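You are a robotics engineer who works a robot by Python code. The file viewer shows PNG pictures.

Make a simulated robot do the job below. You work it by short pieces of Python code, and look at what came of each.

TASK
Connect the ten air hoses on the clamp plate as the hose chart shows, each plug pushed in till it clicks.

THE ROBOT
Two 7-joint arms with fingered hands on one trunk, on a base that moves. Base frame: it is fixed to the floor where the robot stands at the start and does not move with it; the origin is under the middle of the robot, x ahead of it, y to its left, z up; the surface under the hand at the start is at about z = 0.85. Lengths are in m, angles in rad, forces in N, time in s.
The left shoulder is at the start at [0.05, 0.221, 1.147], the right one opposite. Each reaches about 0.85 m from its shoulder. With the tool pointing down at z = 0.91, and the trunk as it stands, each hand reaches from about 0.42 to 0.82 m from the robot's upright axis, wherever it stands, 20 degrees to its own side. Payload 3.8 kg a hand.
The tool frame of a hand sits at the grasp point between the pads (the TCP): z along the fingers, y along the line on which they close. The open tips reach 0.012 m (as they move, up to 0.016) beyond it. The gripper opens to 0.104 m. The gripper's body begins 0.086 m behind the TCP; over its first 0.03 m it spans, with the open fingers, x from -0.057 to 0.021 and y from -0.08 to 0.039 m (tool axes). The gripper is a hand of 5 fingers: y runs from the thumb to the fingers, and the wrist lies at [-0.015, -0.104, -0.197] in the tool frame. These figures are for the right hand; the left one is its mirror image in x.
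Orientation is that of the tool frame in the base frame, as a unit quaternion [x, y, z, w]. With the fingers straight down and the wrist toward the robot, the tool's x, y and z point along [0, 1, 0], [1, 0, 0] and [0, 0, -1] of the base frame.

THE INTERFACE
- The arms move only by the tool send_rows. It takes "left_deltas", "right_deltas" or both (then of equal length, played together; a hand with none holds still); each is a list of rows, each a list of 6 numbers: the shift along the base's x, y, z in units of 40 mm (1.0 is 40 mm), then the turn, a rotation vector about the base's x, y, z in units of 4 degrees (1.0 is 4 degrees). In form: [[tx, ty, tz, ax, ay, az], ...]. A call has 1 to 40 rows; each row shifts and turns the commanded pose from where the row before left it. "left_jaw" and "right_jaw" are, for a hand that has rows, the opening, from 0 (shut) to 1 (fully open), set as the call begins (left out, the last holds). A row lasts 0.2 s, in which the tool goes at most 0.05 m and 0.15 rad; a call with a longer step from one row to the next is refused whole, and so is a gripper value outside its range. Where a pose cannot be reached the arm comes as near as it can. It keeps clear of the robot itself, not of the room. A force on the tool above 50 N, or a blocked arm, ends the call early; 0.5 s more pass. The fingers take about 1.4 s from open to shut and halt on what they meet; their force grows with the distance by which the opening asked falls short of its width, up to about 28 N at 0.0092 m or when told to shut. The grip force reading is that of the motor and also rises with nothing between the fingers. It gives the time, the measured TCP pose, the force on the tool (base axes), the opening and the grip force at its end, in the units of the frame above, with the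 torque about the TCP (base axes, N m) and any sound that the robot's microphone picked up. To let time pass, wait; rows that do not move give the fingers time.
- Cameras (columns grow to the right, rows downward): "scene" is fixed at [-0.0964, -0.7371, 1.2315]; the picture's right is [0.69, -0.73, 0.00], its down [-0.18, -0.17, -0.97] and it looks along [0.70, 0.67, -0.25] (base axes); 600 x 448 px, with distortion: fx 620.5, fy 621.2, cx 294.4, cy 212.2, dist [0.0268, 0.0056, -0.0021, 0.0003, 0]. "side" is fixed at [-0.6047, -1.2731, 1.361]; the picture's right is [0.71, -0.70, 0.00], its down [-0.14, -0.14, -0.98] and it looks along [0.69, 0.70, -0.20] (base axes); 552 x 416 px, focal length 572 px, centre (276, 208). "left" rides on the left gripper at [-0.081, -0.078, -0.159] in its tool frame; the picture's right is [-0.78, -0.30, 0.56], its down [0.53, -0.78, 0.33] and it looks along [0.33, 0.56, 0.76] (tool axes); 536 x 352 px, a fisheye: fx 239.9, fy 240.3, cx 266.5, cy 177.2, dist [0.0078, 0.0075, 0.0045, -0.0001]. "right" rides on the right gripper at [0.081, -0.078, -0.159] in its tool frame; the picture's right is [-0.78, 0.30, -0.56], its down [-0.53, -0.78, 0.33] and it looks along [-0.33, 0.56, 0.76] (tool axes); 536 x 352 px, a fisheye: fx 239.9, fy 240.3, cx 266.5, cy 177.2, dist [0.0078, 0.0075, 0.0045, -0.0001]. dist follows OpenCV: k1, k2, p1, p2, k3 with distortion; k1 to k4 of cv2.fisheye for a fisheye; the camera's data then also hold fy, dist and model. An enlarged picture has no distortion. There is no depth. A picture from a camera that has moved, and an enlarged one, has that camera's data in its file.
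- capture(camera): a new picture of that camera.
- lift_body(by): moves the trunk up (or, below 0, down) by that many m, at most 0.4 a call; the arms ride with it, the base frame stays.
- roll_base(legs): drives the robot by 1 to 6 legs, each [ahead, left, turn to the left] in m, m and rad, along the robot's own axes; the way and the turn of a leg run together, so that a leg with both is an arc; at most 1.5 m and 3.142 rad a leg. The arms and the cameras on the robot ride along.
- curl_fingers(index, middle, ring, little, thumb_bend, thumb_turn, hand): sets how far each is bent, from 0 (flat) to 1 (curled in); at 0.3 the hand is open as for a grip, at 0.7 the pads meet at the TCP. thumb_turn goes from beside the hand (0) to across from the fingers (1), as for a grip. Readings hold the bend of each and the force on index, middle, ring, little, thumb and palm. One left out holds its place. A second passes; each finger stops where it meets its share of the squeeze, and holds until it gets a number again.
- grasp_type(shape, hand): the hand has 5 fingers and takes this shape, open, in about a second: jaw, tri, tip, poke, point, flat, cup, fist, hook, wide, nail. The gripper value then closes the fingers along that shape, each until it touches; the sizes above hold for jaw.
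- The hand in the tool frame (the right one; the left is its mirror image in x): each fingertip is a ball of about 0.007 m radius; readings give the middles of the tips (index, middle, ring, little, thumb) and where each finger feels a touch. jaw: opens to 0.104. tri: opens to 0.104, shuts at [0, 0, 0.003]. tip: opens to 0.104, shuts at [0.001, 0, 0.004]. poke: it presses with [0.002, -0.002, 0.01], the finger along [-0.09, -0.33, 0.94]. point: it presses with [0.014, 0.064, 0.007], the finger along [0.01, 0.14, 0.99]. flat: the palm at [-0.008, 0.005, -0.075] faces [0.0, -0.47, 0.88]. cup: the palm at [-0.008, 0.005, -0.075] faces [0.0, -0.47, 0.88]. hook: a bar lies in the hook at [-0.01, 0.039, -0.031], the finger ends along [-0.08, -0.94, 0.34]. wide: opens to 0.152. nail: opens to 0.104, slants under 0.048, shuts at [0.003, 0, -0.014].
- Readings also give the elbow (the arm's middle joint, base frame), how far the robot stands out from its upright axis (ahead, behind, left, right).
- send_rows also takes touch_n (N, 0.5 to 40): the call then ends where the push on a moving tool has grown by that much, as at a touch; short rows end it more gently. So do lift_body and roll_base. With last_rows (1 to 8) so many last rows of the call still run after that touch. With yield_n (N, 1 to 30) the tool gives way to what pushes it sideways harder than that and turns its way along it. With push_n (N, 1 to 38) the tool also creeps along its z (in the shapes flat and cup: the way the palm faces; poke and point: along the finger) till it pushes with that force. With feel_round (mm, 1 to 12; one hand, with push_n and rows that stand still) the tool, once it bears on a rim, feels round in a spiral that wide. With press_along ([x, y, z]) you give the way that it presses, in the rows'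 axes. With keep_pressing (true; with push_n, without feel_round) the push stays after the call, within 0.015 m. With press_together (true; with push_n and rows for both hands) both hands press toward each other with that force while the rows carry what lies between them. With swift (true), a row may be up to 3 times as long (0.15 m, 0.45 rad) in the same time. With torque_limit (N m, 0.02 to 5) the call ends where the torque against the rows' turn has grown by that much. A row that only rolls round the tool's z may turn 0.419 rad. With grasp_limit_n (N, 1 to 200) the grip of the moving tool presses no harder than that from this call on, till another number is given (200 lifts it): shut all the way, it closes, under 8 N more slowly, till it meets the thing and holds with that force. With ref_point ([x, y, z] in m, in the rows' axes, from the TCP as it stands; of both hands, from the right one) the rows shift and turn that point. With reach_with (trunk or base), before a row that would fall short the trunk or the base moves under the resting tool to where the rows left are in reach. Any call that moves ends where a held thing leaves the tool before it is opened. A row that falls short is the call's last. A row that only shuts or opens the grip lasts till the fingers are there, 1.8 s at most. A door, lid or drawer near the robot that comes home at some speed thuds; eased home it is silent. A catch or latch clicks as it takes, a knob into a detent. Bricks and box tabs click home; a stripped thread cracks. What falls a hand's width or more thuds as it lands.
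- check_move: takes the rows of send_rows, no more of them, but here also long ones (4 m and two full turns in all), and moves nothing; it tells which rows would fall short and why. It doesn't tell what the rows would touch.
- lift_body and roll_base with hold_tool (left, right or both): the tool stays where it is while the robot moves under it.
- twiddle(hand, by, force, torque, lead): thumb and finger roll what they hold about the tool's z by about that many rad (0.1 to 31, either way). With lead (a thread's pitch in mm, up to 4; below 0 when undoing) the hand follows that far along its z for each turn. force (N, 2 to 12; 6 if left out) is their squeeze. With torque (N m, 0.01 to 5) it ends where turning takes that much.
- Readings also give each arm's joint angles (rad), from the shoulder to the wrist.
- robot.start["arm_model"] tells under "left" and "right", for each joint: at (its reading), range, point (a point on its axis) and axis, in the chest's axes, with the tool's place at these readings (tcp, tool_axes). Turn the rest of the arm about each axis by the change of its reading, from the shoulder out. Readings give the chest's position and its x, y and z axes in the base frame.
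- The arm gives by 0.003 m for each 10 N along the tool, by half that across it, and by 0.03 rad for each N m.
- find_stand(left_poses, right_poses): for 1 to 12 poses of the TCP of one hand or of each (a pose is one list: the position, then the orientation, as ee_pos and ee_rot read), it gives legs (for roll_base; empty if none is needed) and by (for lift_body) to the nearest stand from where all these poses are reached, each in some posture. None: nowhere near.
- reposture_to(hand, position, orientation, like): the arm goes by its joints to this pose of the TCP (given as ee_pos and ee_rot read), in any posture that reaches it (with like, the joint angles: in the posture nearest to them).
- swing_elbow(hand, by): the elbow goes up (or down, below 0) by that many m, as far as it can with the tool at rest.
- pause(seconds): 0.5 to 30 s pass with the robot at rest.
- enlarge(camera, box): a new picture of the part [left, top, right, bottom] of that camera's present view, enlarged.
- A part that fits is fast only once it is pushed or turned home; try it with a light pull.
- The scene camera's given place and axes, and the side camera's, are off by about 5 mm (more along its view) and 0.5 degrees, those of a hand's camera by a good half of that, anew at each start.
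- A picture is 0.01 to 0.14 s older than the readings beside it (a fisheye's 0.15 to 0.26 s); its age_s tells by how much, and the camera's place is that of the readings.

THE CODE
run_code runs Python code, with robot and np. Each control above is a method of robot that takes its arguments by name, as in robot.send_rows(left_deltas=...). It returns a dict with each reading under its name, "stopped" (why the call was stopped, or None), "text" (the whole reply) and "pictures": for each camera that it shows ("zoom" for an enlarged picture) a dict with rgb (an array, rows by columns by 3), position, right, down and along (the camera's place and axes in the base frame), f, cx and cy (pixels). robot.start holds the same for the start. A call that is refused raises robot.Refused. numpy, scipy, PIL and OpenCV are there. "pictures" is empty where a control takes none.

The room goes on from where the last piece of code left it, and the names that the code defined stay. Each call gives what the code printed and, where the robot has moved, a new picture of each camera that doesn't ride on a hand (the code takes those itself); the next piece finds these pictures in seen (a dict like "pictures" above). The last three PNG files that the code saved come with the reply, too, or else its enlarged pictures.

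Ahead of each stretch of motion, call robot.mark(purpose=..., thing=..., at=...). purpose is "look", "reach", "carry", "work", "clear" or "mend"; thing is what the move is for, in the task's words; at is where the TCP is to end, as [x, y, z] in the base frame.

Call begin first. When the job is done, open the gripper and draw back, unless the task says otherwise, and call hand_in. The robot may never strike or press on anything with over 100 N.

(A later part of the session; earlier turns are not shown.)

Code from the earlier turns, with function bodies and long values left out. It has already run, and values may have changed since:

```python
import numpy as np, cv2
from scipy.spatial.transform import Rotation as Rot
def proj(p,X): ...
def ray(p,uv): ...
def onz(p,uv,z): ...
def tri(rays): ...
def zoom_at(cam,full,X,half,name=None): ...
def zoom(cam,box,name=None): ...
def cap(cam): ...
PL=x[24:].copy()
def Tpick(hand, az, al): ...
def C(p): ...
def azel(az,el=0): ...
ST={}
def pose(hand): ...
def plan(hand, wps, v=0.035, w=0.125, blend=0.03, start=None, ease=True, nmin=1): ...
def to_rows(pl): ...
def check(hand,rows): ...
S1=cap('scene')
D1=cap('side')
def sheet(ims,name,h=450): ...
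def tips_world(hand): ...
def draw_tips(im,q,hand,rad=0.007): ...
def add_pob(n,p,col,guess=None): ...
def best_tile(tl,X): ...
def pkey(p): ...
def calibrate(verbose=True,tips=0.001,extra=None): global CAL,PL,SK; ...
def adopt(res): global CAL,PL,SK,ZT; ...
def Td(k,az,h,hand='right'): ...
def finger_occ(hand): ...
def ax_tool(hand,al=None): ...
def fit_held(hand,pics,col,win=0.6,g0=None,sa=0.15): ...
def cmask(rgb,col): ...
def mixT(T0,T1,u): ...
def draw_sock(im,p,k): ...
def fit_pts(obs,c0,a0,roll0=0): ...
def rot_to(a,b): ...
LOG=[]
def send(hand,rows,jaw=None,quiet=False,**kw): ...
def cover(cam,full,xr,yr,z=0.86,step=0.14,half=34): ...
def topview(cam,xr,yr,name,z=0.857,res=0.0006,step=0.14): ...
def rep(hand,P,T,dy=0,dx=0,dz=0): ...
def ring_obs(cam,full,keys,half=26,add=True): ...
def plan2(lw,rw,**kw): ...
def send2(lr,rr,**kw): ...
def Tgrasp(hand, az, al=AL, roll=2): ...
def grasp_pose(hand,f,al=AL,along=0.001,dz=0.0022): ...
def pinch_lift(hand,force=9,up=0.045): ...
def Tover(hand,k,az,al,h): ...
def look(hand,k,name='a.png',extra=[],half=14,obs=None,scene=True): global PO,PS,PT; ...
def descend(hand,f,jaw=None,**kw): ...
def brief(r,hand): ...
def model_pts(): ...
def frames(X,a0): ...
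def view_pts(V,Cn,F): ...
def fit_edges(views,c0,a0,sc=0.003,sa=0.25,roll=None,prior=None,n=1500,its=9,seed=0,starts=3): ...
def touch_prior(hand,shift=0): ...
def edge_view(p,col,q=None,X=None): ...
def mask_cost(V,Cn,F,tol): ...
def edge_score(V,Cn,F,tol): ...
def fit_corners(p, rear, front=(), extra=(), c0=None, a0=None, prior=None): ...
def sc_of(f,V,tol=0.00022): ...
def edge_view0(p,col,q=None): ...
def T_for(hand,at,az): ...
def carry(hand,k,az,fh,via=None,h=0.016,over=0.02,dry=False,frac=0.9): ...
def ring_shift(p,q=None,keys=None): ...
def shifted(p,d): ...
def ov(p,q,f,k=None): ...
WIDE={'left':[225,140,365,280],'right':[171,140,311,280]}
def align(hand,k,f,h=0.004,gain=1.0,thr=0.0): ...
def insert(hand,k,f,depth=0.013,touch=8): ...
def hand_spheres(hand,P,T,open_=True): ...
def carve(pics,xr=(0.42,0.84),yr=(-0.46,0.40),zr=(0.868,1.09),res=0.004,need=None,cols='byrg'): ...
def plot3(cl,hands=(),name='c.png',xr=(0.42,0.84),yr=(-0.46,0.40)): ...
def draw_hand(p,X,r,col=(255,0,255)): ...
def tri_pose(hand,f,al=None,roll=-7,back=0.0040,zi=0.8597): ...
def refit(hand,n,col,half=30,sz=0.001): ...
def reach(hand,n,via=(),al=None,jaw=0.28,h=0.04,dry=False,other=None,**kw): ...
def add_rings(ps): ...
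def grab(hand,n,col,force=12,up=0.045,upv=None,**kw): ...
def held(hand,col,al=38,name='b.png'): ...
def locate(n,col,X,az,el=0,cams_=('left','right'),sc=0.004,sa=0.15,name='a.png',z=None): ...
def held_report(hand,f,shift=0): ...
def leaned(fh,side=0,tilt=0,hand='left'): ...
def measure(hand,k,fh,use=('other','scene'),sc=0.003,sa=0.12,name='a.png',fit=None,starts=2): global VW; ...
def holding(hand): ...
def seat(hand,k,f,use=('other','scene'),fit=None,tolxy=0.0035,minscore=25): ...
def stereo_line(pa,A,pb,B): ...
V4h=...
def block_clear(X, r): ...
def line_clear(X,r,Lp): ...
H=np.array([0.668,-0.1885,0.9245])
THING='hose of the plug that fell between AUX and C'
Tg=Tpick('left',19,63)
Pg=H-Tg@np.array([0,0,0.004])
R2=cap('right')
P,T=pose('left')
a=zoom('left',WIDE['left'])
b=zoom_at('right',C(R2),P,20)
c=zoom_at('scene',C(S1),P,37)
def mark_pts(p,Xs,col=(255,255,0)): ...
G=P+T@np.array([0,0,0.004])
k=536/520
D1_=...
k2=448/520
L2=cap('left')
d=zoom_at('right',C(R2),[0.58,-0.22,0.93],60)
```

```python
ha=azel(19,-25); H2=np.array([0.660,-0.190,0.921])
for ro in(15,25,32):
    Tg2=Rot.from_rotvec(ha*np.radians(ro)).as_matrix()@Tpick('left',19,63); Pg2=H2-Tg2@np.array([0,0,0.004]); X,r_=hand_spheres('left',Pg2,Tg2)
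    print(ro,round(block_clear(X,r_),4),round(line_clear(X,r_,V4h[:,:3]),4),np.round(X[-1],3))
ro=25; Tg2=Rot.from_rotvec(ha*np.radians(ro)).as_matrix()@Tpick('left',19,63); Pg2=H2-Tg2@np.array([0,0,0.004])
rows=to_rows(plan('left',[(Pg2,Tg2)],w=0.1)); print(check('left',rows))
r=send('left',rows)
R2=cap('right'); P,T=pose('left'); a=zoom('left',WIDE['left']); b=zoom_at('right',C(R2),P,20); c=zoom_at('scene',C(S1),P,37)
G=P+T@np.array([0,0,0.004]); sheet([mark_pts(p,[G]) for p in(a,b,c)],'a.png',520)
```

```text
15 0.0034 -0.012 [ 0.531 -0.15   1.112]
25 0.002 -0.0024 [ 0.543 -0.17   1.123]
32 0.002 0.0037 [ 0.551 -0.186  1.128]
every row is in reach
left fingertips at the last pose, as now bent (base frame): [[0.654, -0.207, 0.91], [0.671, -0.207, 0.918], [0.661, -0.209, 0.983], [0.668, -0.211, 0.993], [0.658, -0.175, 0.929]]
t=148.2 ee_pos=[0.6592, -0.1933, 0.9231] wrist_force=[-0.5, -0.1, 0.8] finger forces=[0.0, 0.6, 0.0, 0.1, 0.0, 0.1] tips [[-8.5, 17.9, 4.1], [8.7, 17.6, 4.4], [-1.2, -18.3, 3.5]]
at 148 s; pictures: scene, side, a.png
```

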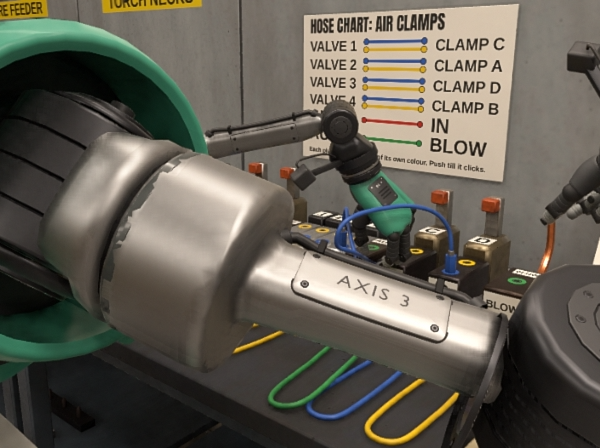

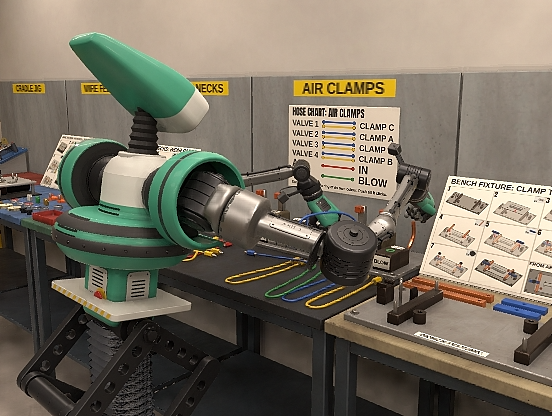

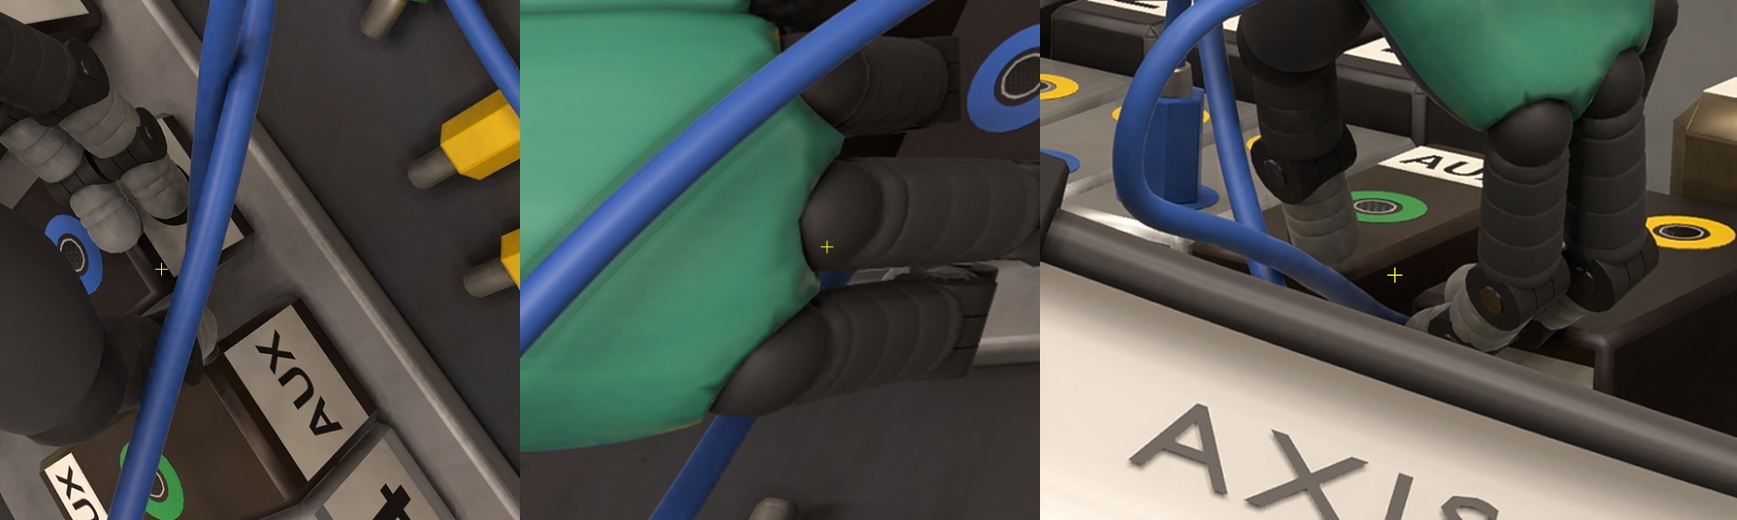

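```python
A_=np.array([(186,300),(198,220),(206,150),(216,75),(227,0)])*k
Dl=stereo_line(c,(np.array([(1400,322),(1370,302),(1330,278),(1290,256)])-[1040,0])*k2,a,A_); print(np.round(Dl,4))
print(np.round(stereo_line(b,(np.array([(838,275),(735,422),(700,470)])-[520,0])*k,a,A_),4))
print(G,np.round((Dl[:,:3]-G)@T*1000,1))
```

```text
[[ 0.6742 -0.1839  0.9035  0.    ]
 [ 0.653  -0.1907  0.9151  0.    ]
 [ 0.6221 -0.2023  0.9309  0.    ]
 [ 0.5924 -0.2138  0.9455  0.    ]]
[[ 0.6577 -0.1894  0.9123  0.    ]
 [ 0.6263 -0.2008  0.9286  0.    ]
 [ 0.6173 -0.204   0.9335  0.    ]]
[ 0.66066162 -0.19168924  0.91974305] [[  6.    0.8  21.7]
 [ -8.9  -0.1   1.5]
 [-30.9   0.5 -27.7]
 [-52.2   1.6 -55.4]]
at 148 s; pictures: none, as the robot has not moved
```

```python
Hn=np.array([0.6505,-0.1916,0.9160]); Pn=Hn-T@np.array([0,0,0.004])
r=send('left',to_rows(plan('left',[(Pn,T)],v=0.008)))
r=send('left',[[0]*6]*3,jaw=0.0,grasp_limit_n=12); print(r.get('left_touch'))
a=zoom('left',WIDE['left']); c=zoom_at('scene',C(S1),Pn,37)
if r['left_finger forces'][4]>1.0:
    P,T=pose('left'); T2=Rot.from_rotvec(ha*np.radians(-12)).as_matrix()@T
    r=send('left',to_rows(plan('left',[(P+[-0.012,-0.003,0.025],T,0.012),(P+[-0.015,0.0,0.095],T2)],v=0.02))); print(r.get('left_touch'))
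R2=cap('right'); P,T=pose('left'); a2=zoom('left',WIDE['left']); b2=zoom_at('right',C(R2),P+[0.03,0,-0.02],45); c2=zoom_at('scene',C(S1),P+[0.03,0,-0.03],60)
sheet([a,c],'b.png',450); sheet([a2,b2,c2],'a.png',520)
```

```text
t=149.0 ee_pos=[0.6494, -0.1925, 0.9206] wrist_force=[-0.2, -0.8, -0.2] finger forces=[0.0, 0.1, 0.0, 0.0, 0.0, 0.1] tips [[-8.5, 17.9, 4.1], [8.7, 17.6, 4.4], [-1.2, -18.3, 3.5]] 
t=150.8 ee_pos=[0.6494, -0.1924, 0.9204] wrist_force=[0.6, 1.5, 0.4] finger forces=[0.0, 0.0, 0.0, 0.0, 0.0, 0.0] tips [[-13.8, 6.6, 5.0], [8.2, -2.0, 3.1], [-4.3, -5.9, 4.8]] 
None
at 151 s; pictures: scene, side, b.png, a.png
```

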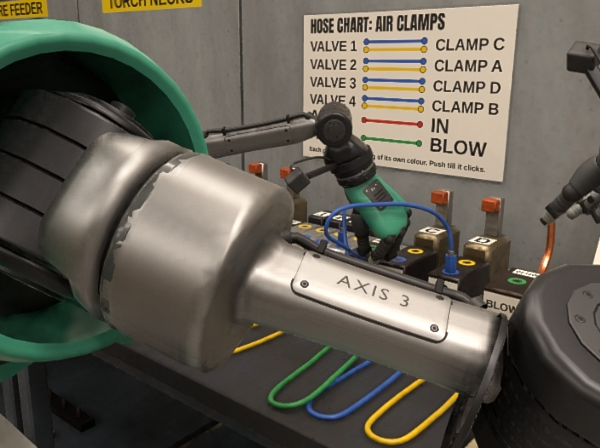

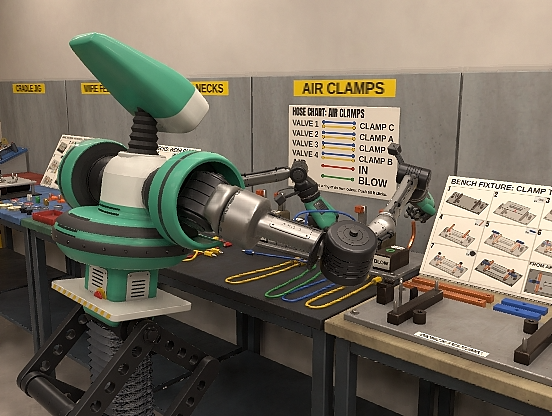

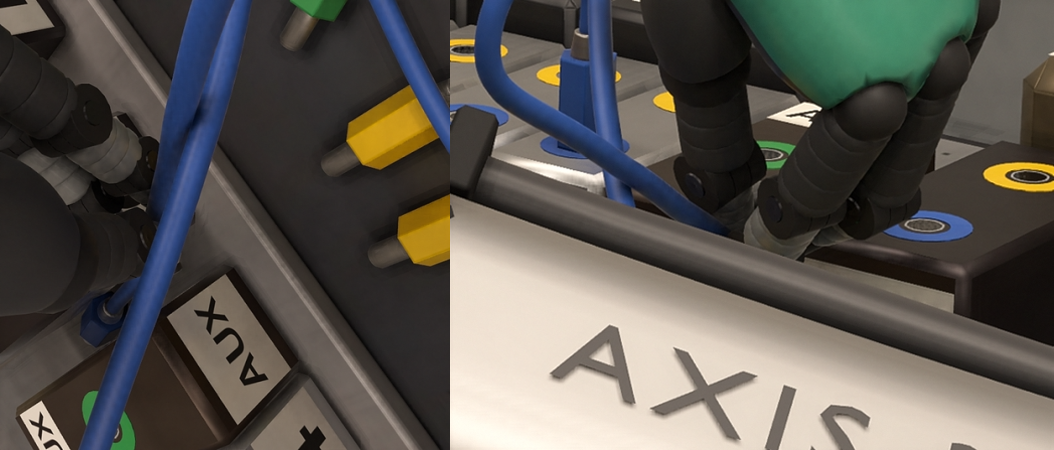

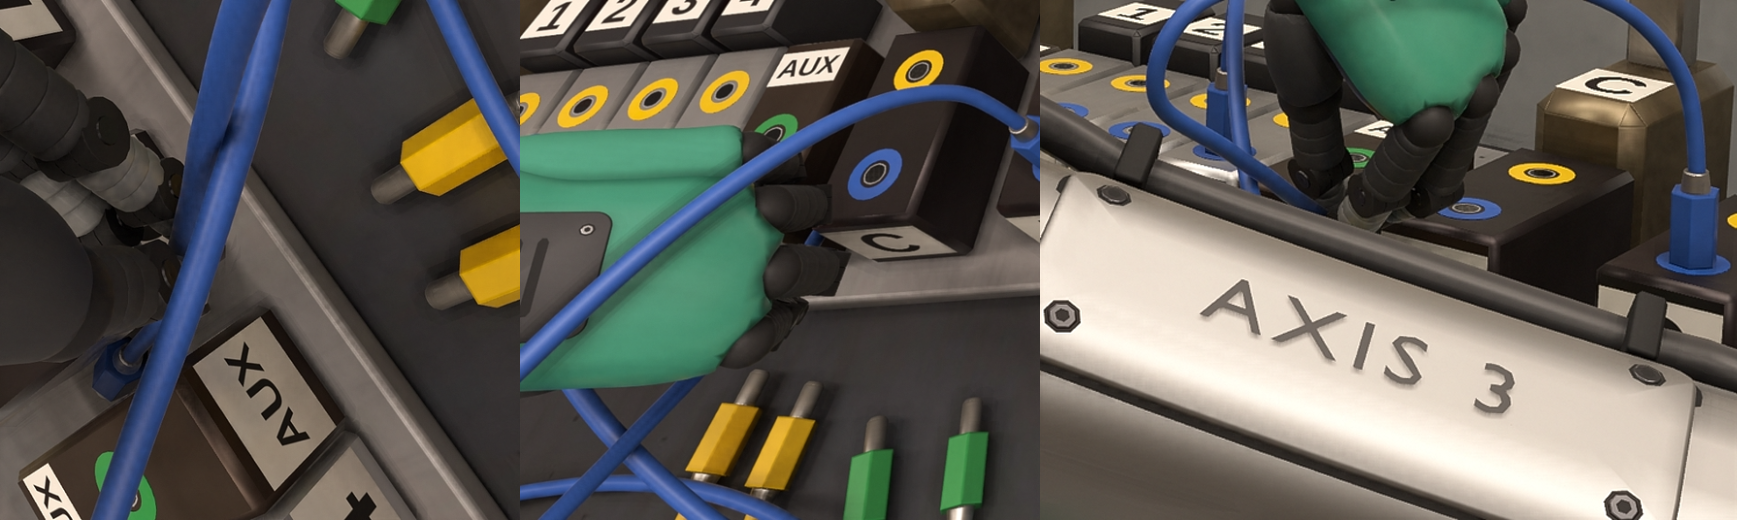

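```python
P,T=pose('left'); a=zoom('left',[245,180,305,240]); c=zoom_at('scene',C(S1),P,25); e=zoom_at('side',C(D1),P,20)
br=lambda p:(255*(p['rgb']/255.)**0.55).astype(np.uint8)
sheet([br(a),br(c),br(e)],'a.png',560); print([l for l in LOG[-1].split('\n') if l.startswith('left')])
print(proj(C(a),tips_world('left')[[0,1,4]]))
```

```text
['left_ee_pos: [0.6494, -0.1924, 0.9204]', 'left_ee_rot: [0.958, 0.025, 0.197, -0.205]', 'left_wrist_force: [0.6, 1.5, 0.4]', 'left_mean force: [-0.33, 0.1, -0.04]', 'left_ft_torque: [0.05, -0.01, 0.04]', 'left_finger_gap: 0.0', 'left_grip_force: 11.7', 'left_shape: tri', 'left_bend: [0.65, 0.72, 0.98, 0.99, 0.7, 1.0]', 'left_finger forces: [0.0, 0.0, 0.0, 0.0, 0.0, 0.0]', 'left_fingertips: [[-0.0138, 0.0066, 0.005], [0.0082, -0.002, 0.0031], [0.0251, -0.0068, -0.0593], [0.0362, -0.0066, -0.0647], [-0.0043, -0.0059, 0.0048]]', 'left_joint angles: [1.452, 0.161, -1.19, 1.155, 1.035, -1.339, -0.737]', 'left_elbow: [0.3567, 0.0617, 1.0815]', "left joints allow a turn about the tool's z of: [0.524, -2.618]"]
[[305.45750815 200.09214901]
 [151.40751019 376.42124453]
 [270.42441153 354.45438909]]
at 151 s; pictures: none, as the robot has not moved
```

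View /workdir/runs/start0/a.png

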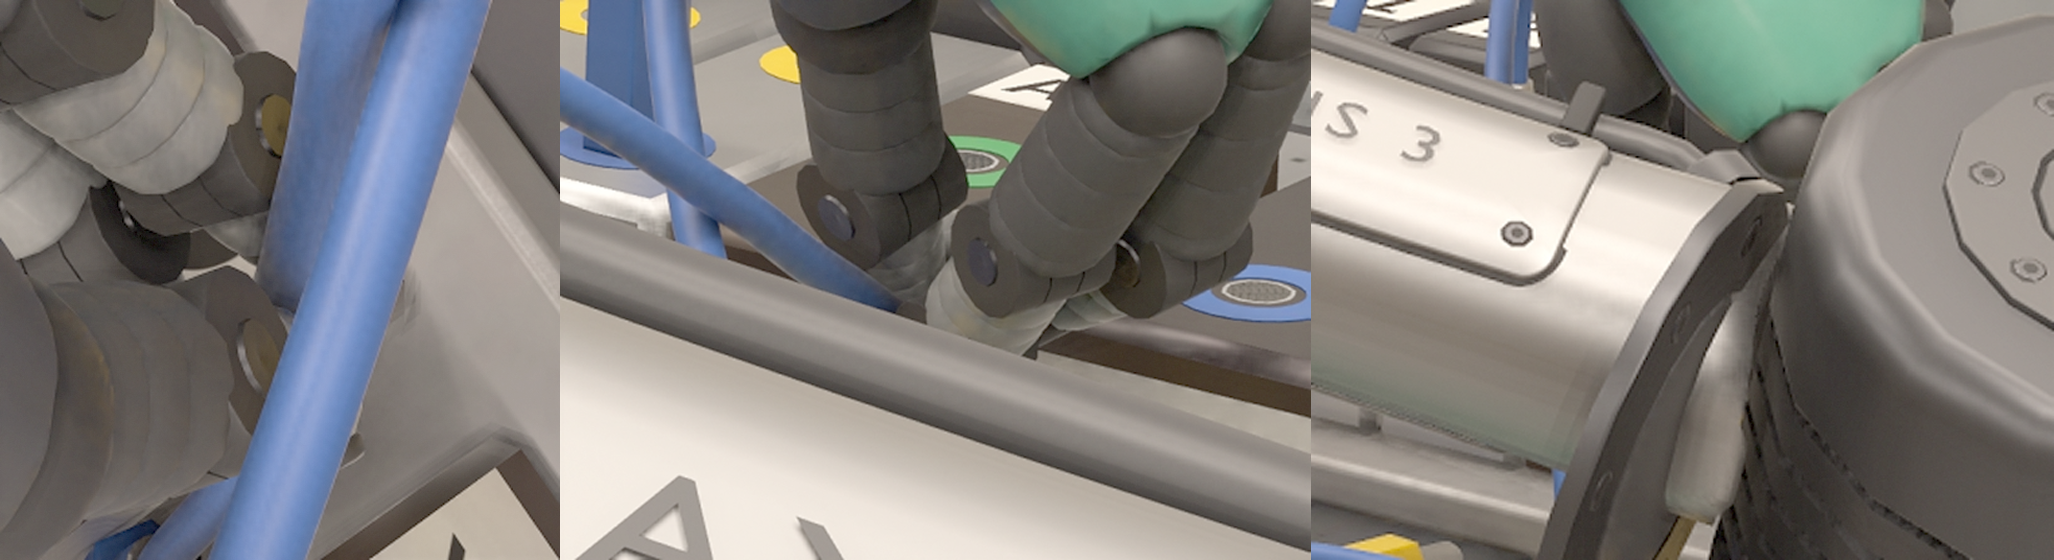

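```python
r=send('left',to_rows(plan('left',[(P+[-0.008,-0.002,0.035],T,0.012)],v=0.02))); print(r.get('left_touch'))
R2=cap('right'); P,T=pose('left'); a2=zoom('left',WIDE['left']); b2=zoom_at('right',C(R2),P+[0.03,0,-0.02],35); c2=zoom_at('scene',C(S1),P+[0.03,0,-0.02],50)
sheet([br(a2),b2,c2],'d.png',520)
```

```text
t=152.1 ee_pos=[0.6403, -0.1945, 0.9547] wrist_force=[-0.3, 0.5, -0.7] finger forces=[0.0, 0.0, 0.0, 0.0, 0.0, 0.0] tips [[-13.8, 6.6, 5.0], [8.4, -3.5, 1.9], [-4.3, -5.9, 4.8]] 
None
at 152 s; pictures: scene, side, d.png
```

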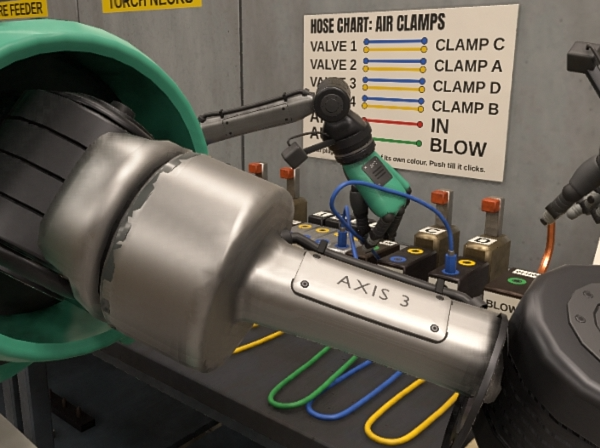

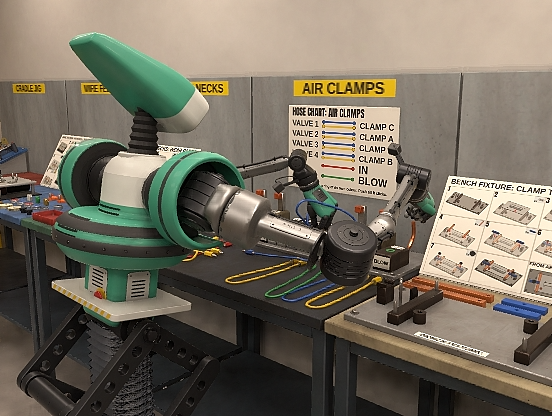

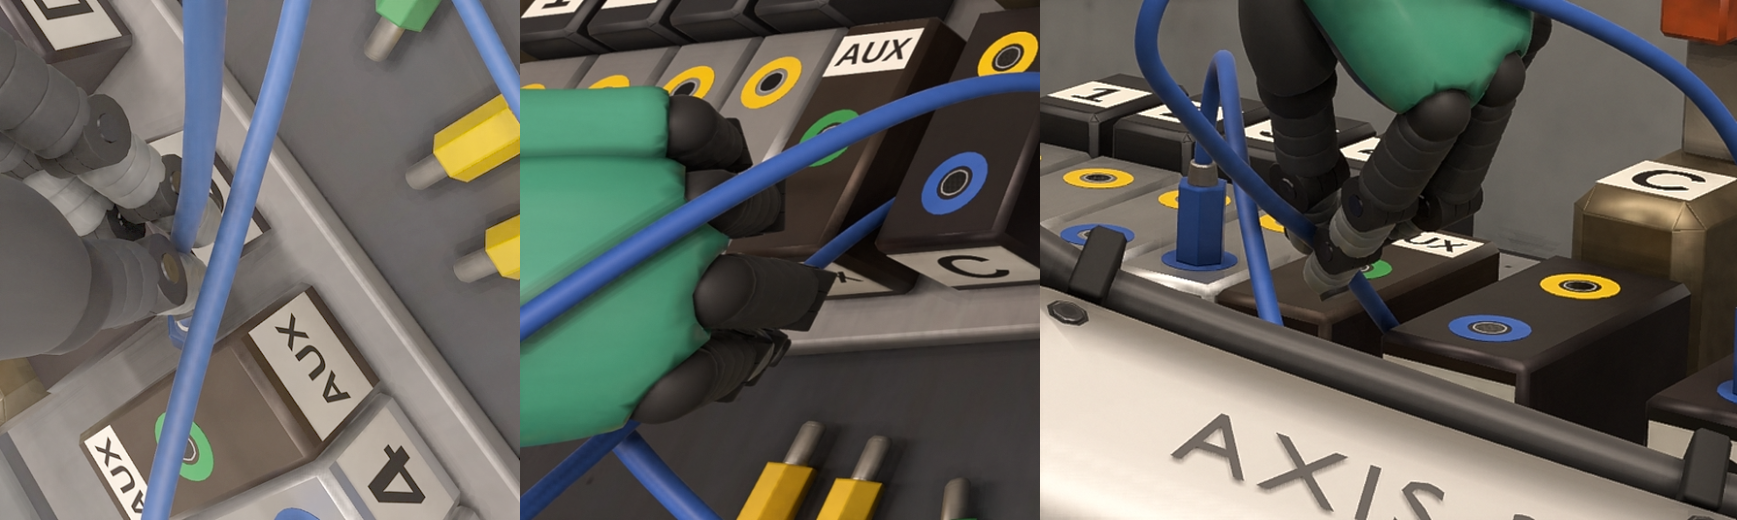

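```python
T2=Rot.from_rotvec(ha*np.radians(-12)).as_matrix()@T
r=send('left',to_rows(plan('left',[(P+[0.0,0.008,0.075],T2,0.018)],v=0.02)))
R2=cap('right'); P,T=pose('left'); a2=zoom('left',WIDE['left']); b2=zoom_at('right',C(R2),P+[0.03,0,-0.04],45); c2=zoom_at('scene',C(S1),P+[0.03,0,-0.03],70)
sheet([br(a2),b2,c2],'d.png',520)
```

```text
t=154.0 ee_pos=[0.6412, -0.1855, 1.0299] wrist_force=[-0.8, 0.1, 0.1] finger forces=[0.0, 0.0, 0.0, 0.0, 0.0, 0.1] tips [[-13.8, 6.6, 5.0], [8.4, -3.5, 1.9], [-4.3, -5.9, 4.8]]
at 154 s; pictures: scene, side, d.png
```

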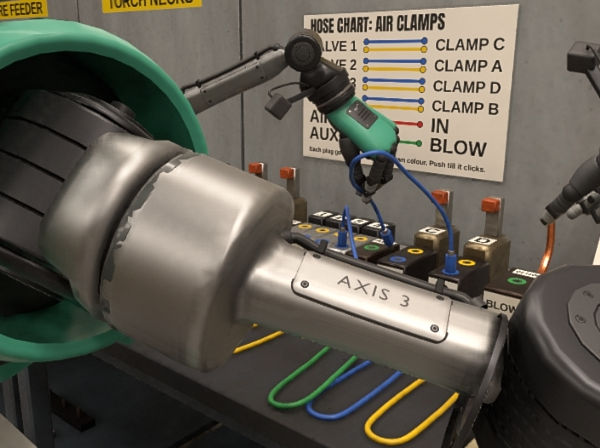

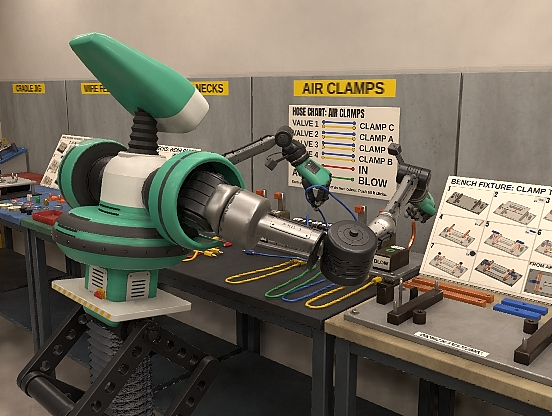

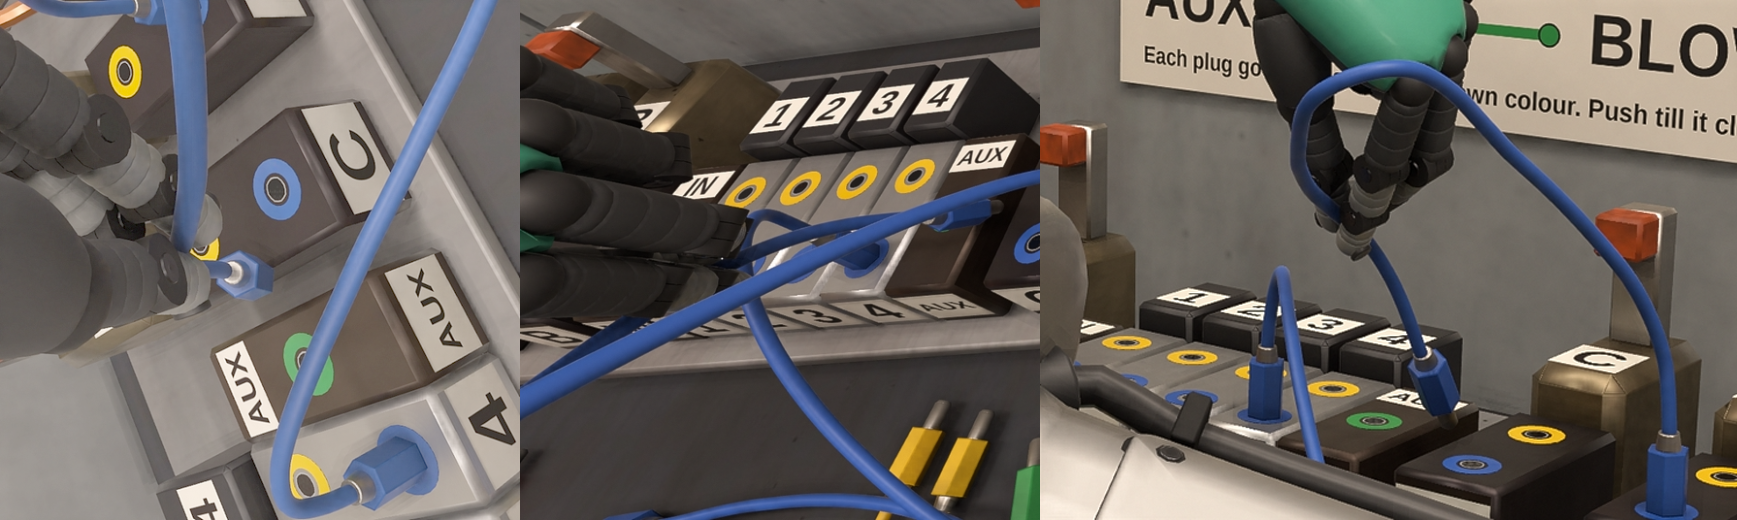

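```python
P,T=pose('left'); Tf=Tpick('left',68,62); Pf=np.array([0.495,-0.160,0.93])
wps=[([0.615,-0.175,1.10],mixT(T,Tf,0.15)),([0.52,-0.155,1.095],mixT(T,Tf,0.65)),([0.497,-0.158,1.0],Tf),(Pf,Tf,0.018)]
pl=plan('left',wps,v=0.025); print(check('left',to_rows(pl)))
robot.mark(purpose='mend',thing='plug of the clamp D hose, back onto the mat',at=[0.495,-0.16,0.88])
r=send('left',to_rows(pl))
R2=cap('right'); P,T=pose('left'); a2=zoom('left',WIDE['left']); b2=zoom_at('right',C(R2),[0.54,-0.15,0.9],60); c2=zoom('side',[200,200,400,350])
sheet([a2,b2,c2],'d.png',520)
```

```text
every row is in reach
left fingertips at the last pose, as now bent (base frame): [[0.498, -0.172, 0.92], [0.495, -0.152, 0.932], [0.488, -0.167, 1.0], [0.489, -0.159, 1.01], [0.489, -0.159, 0.925]]
t=158.8 ee_pos=[0.4951, -0.1596, 0.9304] wrist_force=[0.8, 0.0, 0.1] finger forces=[0.1, 0.0, 0.0, 0.1, 0.0, 0.1] tips [[-13.8, 6.6, 5.0], [8.4, -3.5, 1.9], [-4.3, -5.9, 4.8]]
at 159 s; pictures: scene, side, d.png
```

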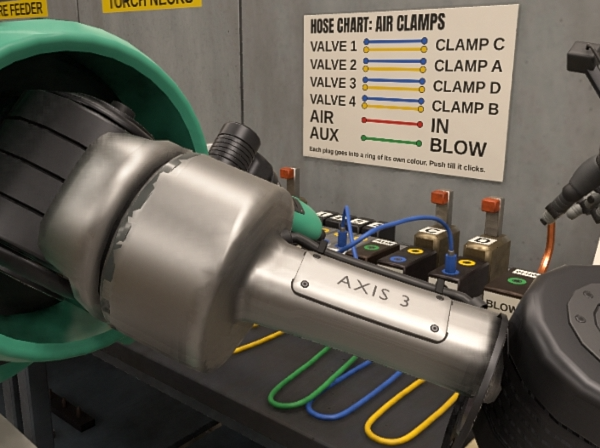

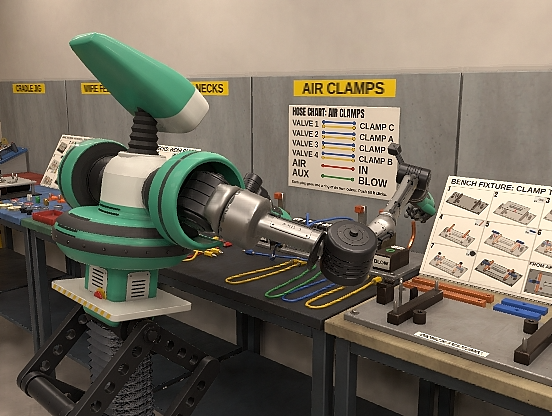

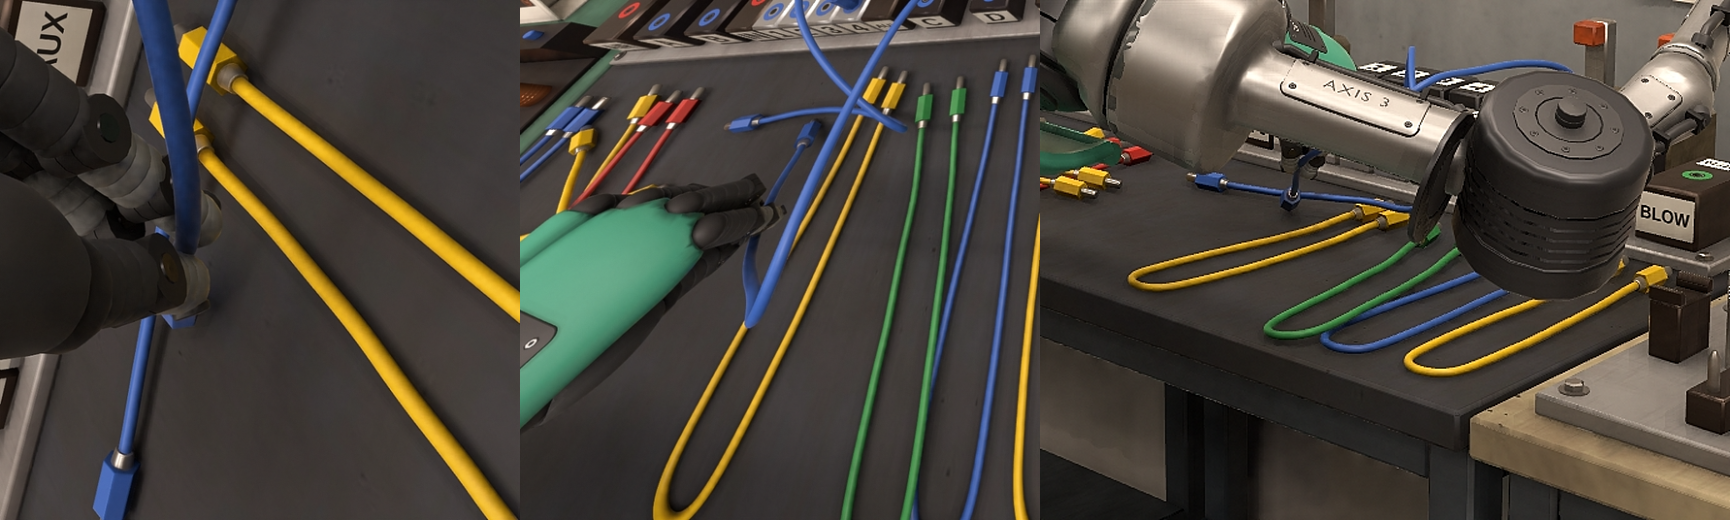

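```python
import inspect, time
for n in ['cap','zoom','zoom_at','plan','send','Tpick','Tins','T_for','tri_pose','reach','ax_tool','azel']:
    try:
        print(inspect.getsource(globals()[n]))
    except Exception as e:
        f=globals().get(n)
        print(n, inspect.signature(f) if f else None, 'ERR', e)
pl_=cap('left'); pr_=cap('right'); ps_=cap('scene'); pd_=cap('side')
sheet([pl_,pr_],'st1.png',520); sheet([ps_,pd_],'st2.png',560)
print(pose('left'),pose('right'))
```

```text
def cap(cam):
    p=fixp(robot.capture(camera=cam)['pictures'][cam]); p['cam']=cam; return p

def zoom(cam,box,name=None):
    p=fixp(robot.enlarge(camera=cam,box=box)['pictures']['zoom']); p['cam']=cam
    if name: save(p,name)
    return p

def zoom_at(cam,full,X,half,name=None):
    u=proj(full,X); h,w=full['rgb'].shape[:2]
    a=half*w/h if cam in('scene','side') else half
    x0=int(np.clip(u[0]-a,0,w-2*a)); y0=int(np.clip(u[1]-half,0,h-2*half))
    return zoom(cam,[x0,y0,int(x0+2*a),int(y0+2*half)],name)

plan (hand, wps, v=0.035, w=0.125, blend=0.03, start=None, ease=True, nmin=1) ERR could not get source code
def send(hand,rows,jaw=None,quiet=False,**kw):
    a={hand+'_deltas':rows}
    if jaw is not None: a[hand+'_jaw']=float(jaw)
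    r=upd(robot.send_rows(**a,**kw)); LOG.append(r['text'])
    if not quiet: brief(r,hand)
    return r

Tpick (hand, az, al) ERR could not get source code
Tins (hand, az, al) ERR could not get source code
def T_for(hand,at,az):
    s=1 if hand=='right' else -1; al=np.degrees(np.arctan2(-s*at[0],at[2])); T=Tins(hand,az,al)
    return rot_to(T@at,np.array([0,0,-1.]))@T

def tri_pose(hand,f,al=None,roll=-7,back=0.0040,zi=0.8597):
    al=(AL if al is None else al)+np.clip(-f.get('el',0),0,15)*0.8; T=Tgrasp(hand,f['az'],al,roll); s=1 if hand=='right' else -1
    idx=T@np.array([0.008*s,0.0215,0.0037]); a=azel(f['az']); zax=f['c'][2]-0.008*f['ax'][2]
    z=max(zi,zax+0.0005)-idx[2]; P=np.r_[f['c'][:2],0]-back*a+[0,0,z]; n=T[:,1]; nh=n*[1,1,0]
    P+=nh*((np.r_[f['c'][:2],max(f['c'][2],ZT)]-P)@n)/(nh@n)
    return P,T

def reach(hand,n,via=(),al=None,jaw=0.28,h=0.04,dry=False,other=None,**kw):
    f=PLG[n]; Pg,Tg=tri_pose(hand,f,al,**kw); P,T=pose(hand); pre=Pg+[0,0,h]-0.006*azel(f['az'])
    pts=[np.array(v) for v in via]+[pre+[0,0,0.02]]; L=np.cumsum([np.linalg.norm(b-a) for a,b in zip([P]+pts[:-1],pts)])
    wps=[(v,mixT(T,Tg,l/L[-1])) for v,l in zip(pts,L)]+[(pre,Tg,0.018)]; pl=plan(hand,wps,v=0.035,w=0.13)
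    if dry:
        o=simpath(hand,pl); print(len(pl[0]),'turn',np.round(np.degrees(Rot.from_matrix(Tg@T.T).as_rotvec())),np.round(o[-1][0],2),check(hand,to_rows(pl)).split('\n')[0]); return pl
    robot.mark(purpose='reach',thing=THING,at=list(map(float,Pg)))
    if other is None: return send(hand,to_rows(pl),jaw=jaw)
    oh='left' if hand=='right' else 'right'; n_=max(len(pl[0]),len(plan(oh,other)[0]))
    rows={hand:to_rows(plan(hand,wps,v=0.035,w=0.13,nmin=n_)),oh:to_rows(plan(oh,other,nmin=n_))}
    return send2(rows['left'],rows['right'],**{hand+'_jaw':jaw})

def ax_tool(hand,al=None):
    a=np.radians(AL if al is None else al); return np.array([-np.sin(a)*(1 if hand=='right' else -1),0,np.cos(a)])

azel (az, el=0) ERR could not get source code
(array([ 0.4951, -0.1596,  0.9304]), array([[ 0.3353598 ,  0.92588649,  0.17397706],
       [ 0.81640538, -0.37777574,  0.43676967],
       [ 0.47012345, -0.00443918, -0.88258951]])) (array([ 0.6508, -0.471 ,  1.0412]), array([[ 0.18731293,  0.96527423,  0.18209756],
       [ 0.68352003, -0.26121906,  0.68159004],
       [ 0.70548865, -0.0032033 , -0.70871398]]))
at 159 s; pictures: st1.png, st2.png
```

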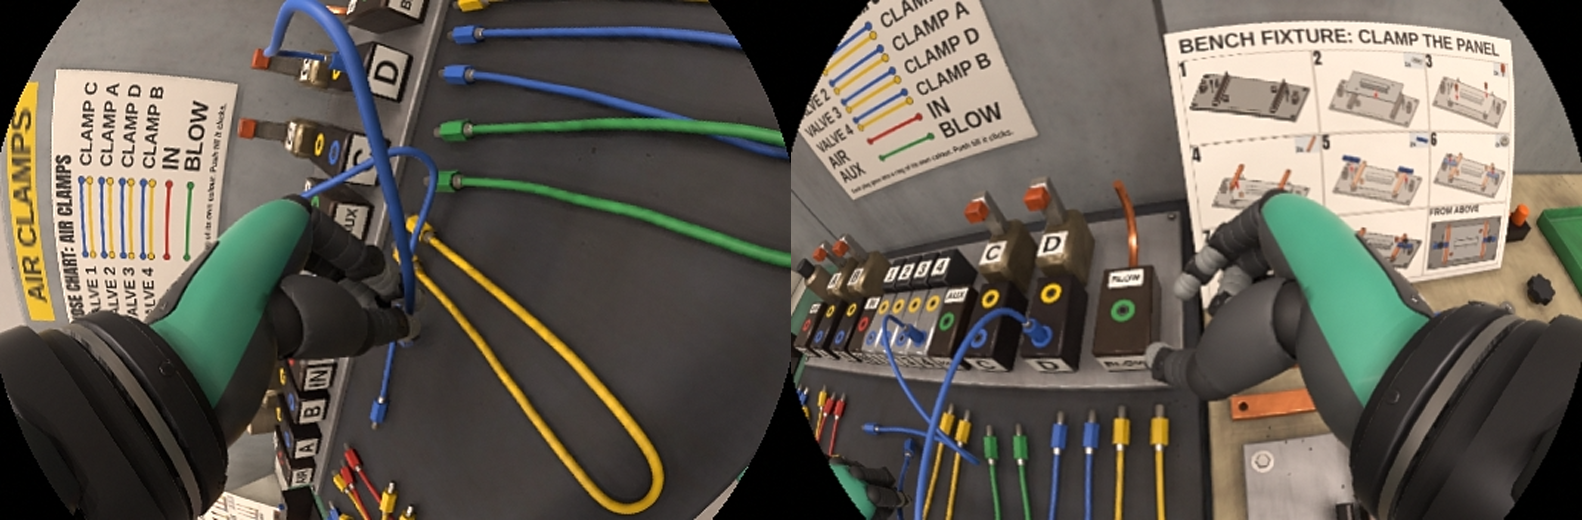

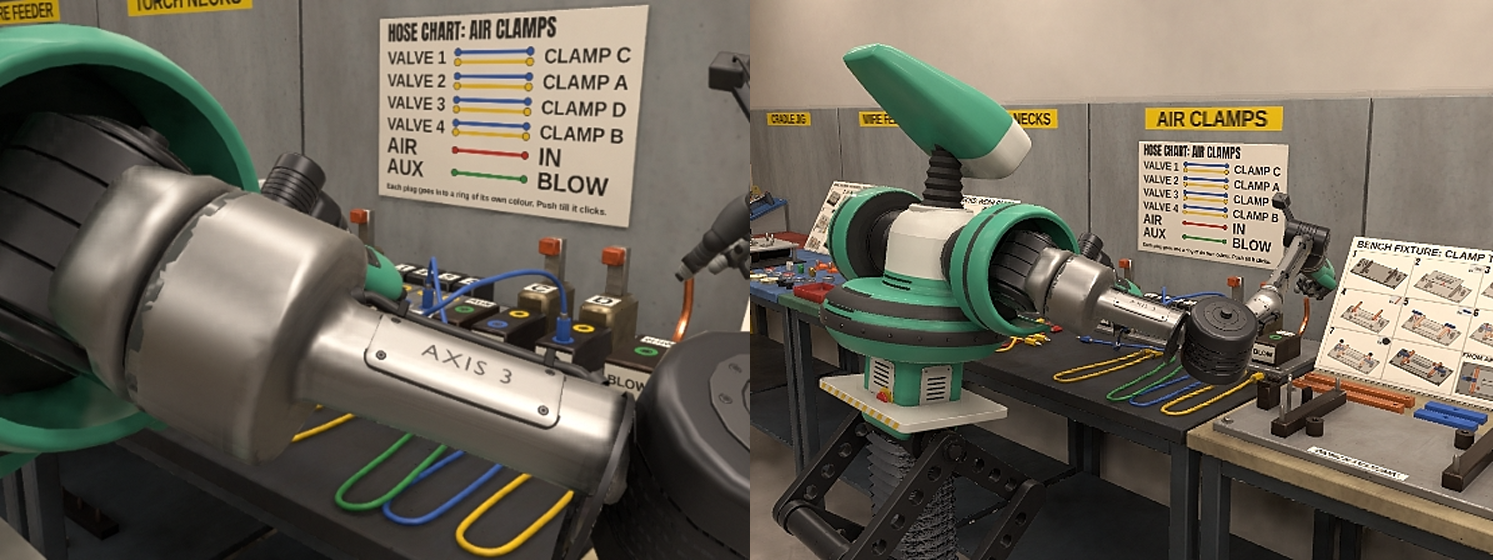

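```python
a=zoom('right',[20,240,140,350]); b=zoom('left',[220,150,330,300])
sheet([a,b],'st3.png',700)
print(ST['left_fingertips'],ST['left_finger forces'],ST.get('left_wrist_force'))
print([k for k in ST.keys()])
```

```text
[[-0.0138, 0.0066, 0.005], [0.0084, -0.0035, 0.0019], [0.0249, -0.0035, -0.0646], [0.0364, -0.0061, -0.0712], [-0.0043, -0.0059, 0.0048]] [0.1, 0.0, 0.0, 0.1, 0.0, 0.1] [0.8, 0.0, 0.1]
['stopped', 'text', 't', 'left_ee_pos', 'left_ee_rot', 'left_wrist_force', 'left_ft_torque', 'left_finger_gap', 'left_grip_force', 'left_shape', 'left_bend', 'left_finger forces', 'left_fingertips', 'left_joint angles', 'left_elbow', 'right_ee_pos', 'right_ee_rot', 'right_wrist_force', 'right_ft_torque', 'right_finger_gap', 'right_grip_force', 'right_shape', 'right_bend', 'right_finger forces', 'right_fingertips', 'right_joint angles', 'right_elbow', 'trunk travel left (down, up)', 'robot x, y, heading', 'stands out', 'chest position', 'chest axes', "right joints allow a turn about the tool's z of", 'right_touch', 'left_mean force', 'right_mean force', 'stopped in row 4 (right hand)', 'heard', "left joints allow a turn about the tool's z of", 'left_touch', 'stopped in row 1 (left hand)', 'stopped in row 3 (left hand)']
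at 159 s; pictures: st3.png
```

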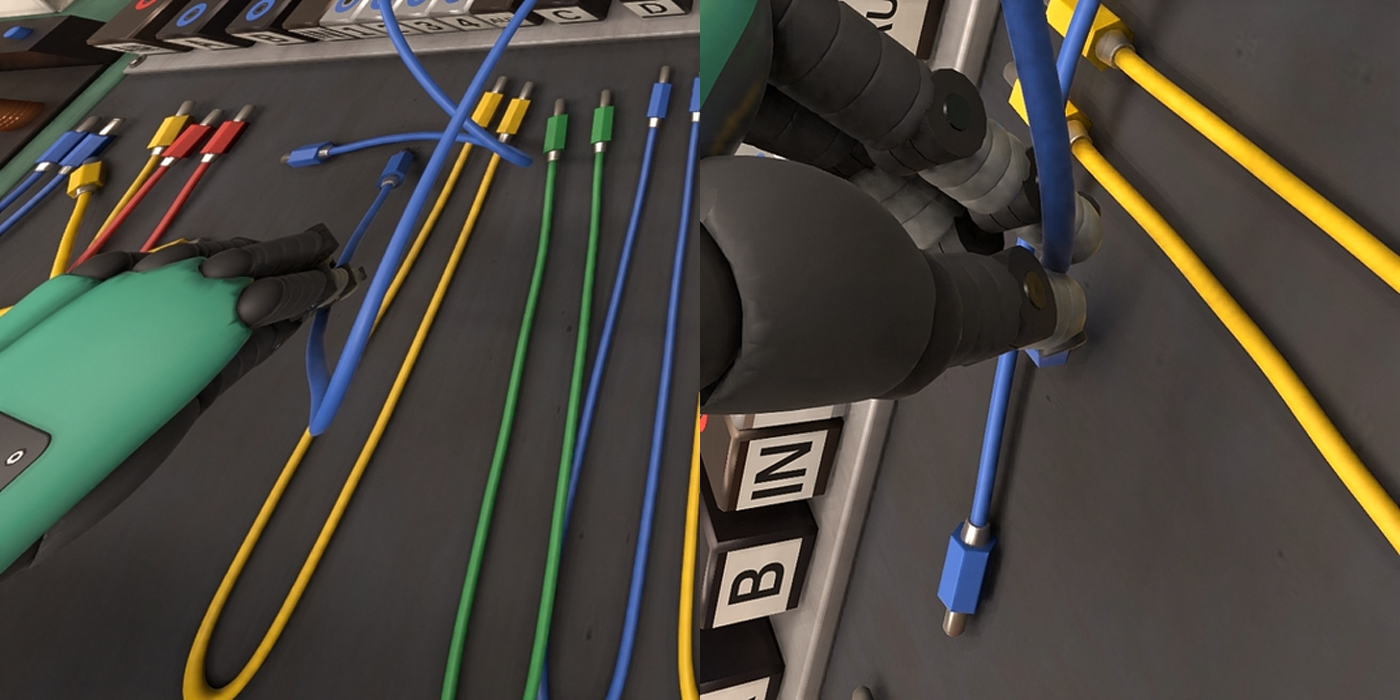

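```python
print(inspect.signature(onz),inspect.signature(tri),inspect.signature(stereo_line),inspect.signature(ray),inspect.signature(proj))
print(a['rgb'].shape,b['rgb'].shape)
ca=C(a); sc_=a['rgb'].shape[0]/700
for z in (0.86,0.87,0.88): print(z,np.round(onz(ca,np.array([397,166])*sc_,z),4))
cb=C(b); sb=b['rgb'].shape[0]/700
print(np.round(tri([(ca,np.array([397,166])*sc_),(cb,np.array([345,350])*sb)])[0],4) if True else '')
```

```text
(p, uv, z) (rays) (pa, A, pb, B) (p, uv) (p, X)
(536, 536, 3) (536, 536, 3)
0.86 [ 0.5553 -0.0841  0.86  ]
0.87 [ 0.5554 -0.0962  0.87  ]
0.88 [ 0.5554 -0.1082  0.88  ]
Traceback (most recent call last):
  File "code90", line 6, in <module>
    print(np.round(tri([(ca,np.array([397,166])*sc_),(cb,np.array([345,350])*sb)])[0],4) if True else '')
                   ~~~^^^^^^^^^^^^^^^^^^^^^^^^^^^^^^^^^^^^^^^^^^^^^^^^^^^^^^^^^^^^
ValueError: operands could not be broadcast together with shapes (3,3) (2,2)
at 159 s; pictures: none, as the robot has not moved
```

```python
f=locate('P3','b',[0.552,-0.096,0.868],45,el=-35,cams_=('right',),sc=0.006,sa=0.3,name='l1.png',z=0.004)
print(np.round(tri([ray(ca,np.array([397,166])*sc_),ray(cb,np.array([345,345])*sb)]),4) if False else '')
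o1=ray(ca,np.array([397,166])*sc_); print(o1)
print(np.round(proj(cb,f['c'])/sb),np.round(proj(cb,f['tip'])/sb))
```

```text
P3 [ 0.5527 -0.094   0.8679] az 53.3 el -31.8 roll 33 cost -47.9 
[(47.9, [0.0, 0.0, 0.0]), (47.8, [0.0, -0.4, 0.3]), (47.2, [0.0, 0.1, -0.1]), (14.1, [0.7, 0.3, 0.1])]

(array([ 0.55708822, -0.50492589,  1.20889577]), array([-0.00324342,  0.76982173, -0.63825072]))
[338. 334.] [339. 348.]
at 159 s; pictures: l1.png
```

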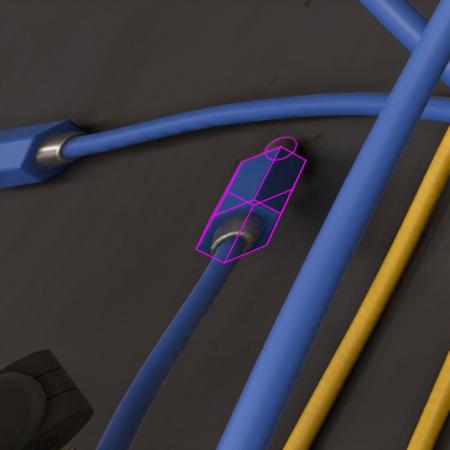

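```python
THING='blue hose of clamp D'
P,T=pose('left'); Tg=Tpick('left',88,52)
wps=[(np.array([0.488,-0.140,0.934]),mixT(T,Tg,0.6)),(np.array([0.484,-0.135,0.878]),Tg,0.02)]
pl=plan('left',wps,v=0.025,w=0.1); print(check('left',to_rows(pl)).split('\n')[0])
robot.mark(purpose='mend',thing=THING,at=[0.484,-0.135,0.878])
r=send('left',to_rows(pl))
a=zoom('right',[20,240,140,350]); b=zoom('left',[200,130,340,300]); sheet([a,b],'l2.png',700)
```

```text
every row is in reach
t=160.8 ee_pos=[0.4827, -0.1369, 0.8778] wrist_force=[0.7, -0.2, 1.0] finger forces=[0.1, 0.1, 0.0, 0.0, 0.1, 0.1] tips [[-13.8, 6.6, 5.0], [8.4, -3.5, 1.9], [-4.3, -5.9, 4.8]]
at 161 s; pictures: scene, side, l2.png
```

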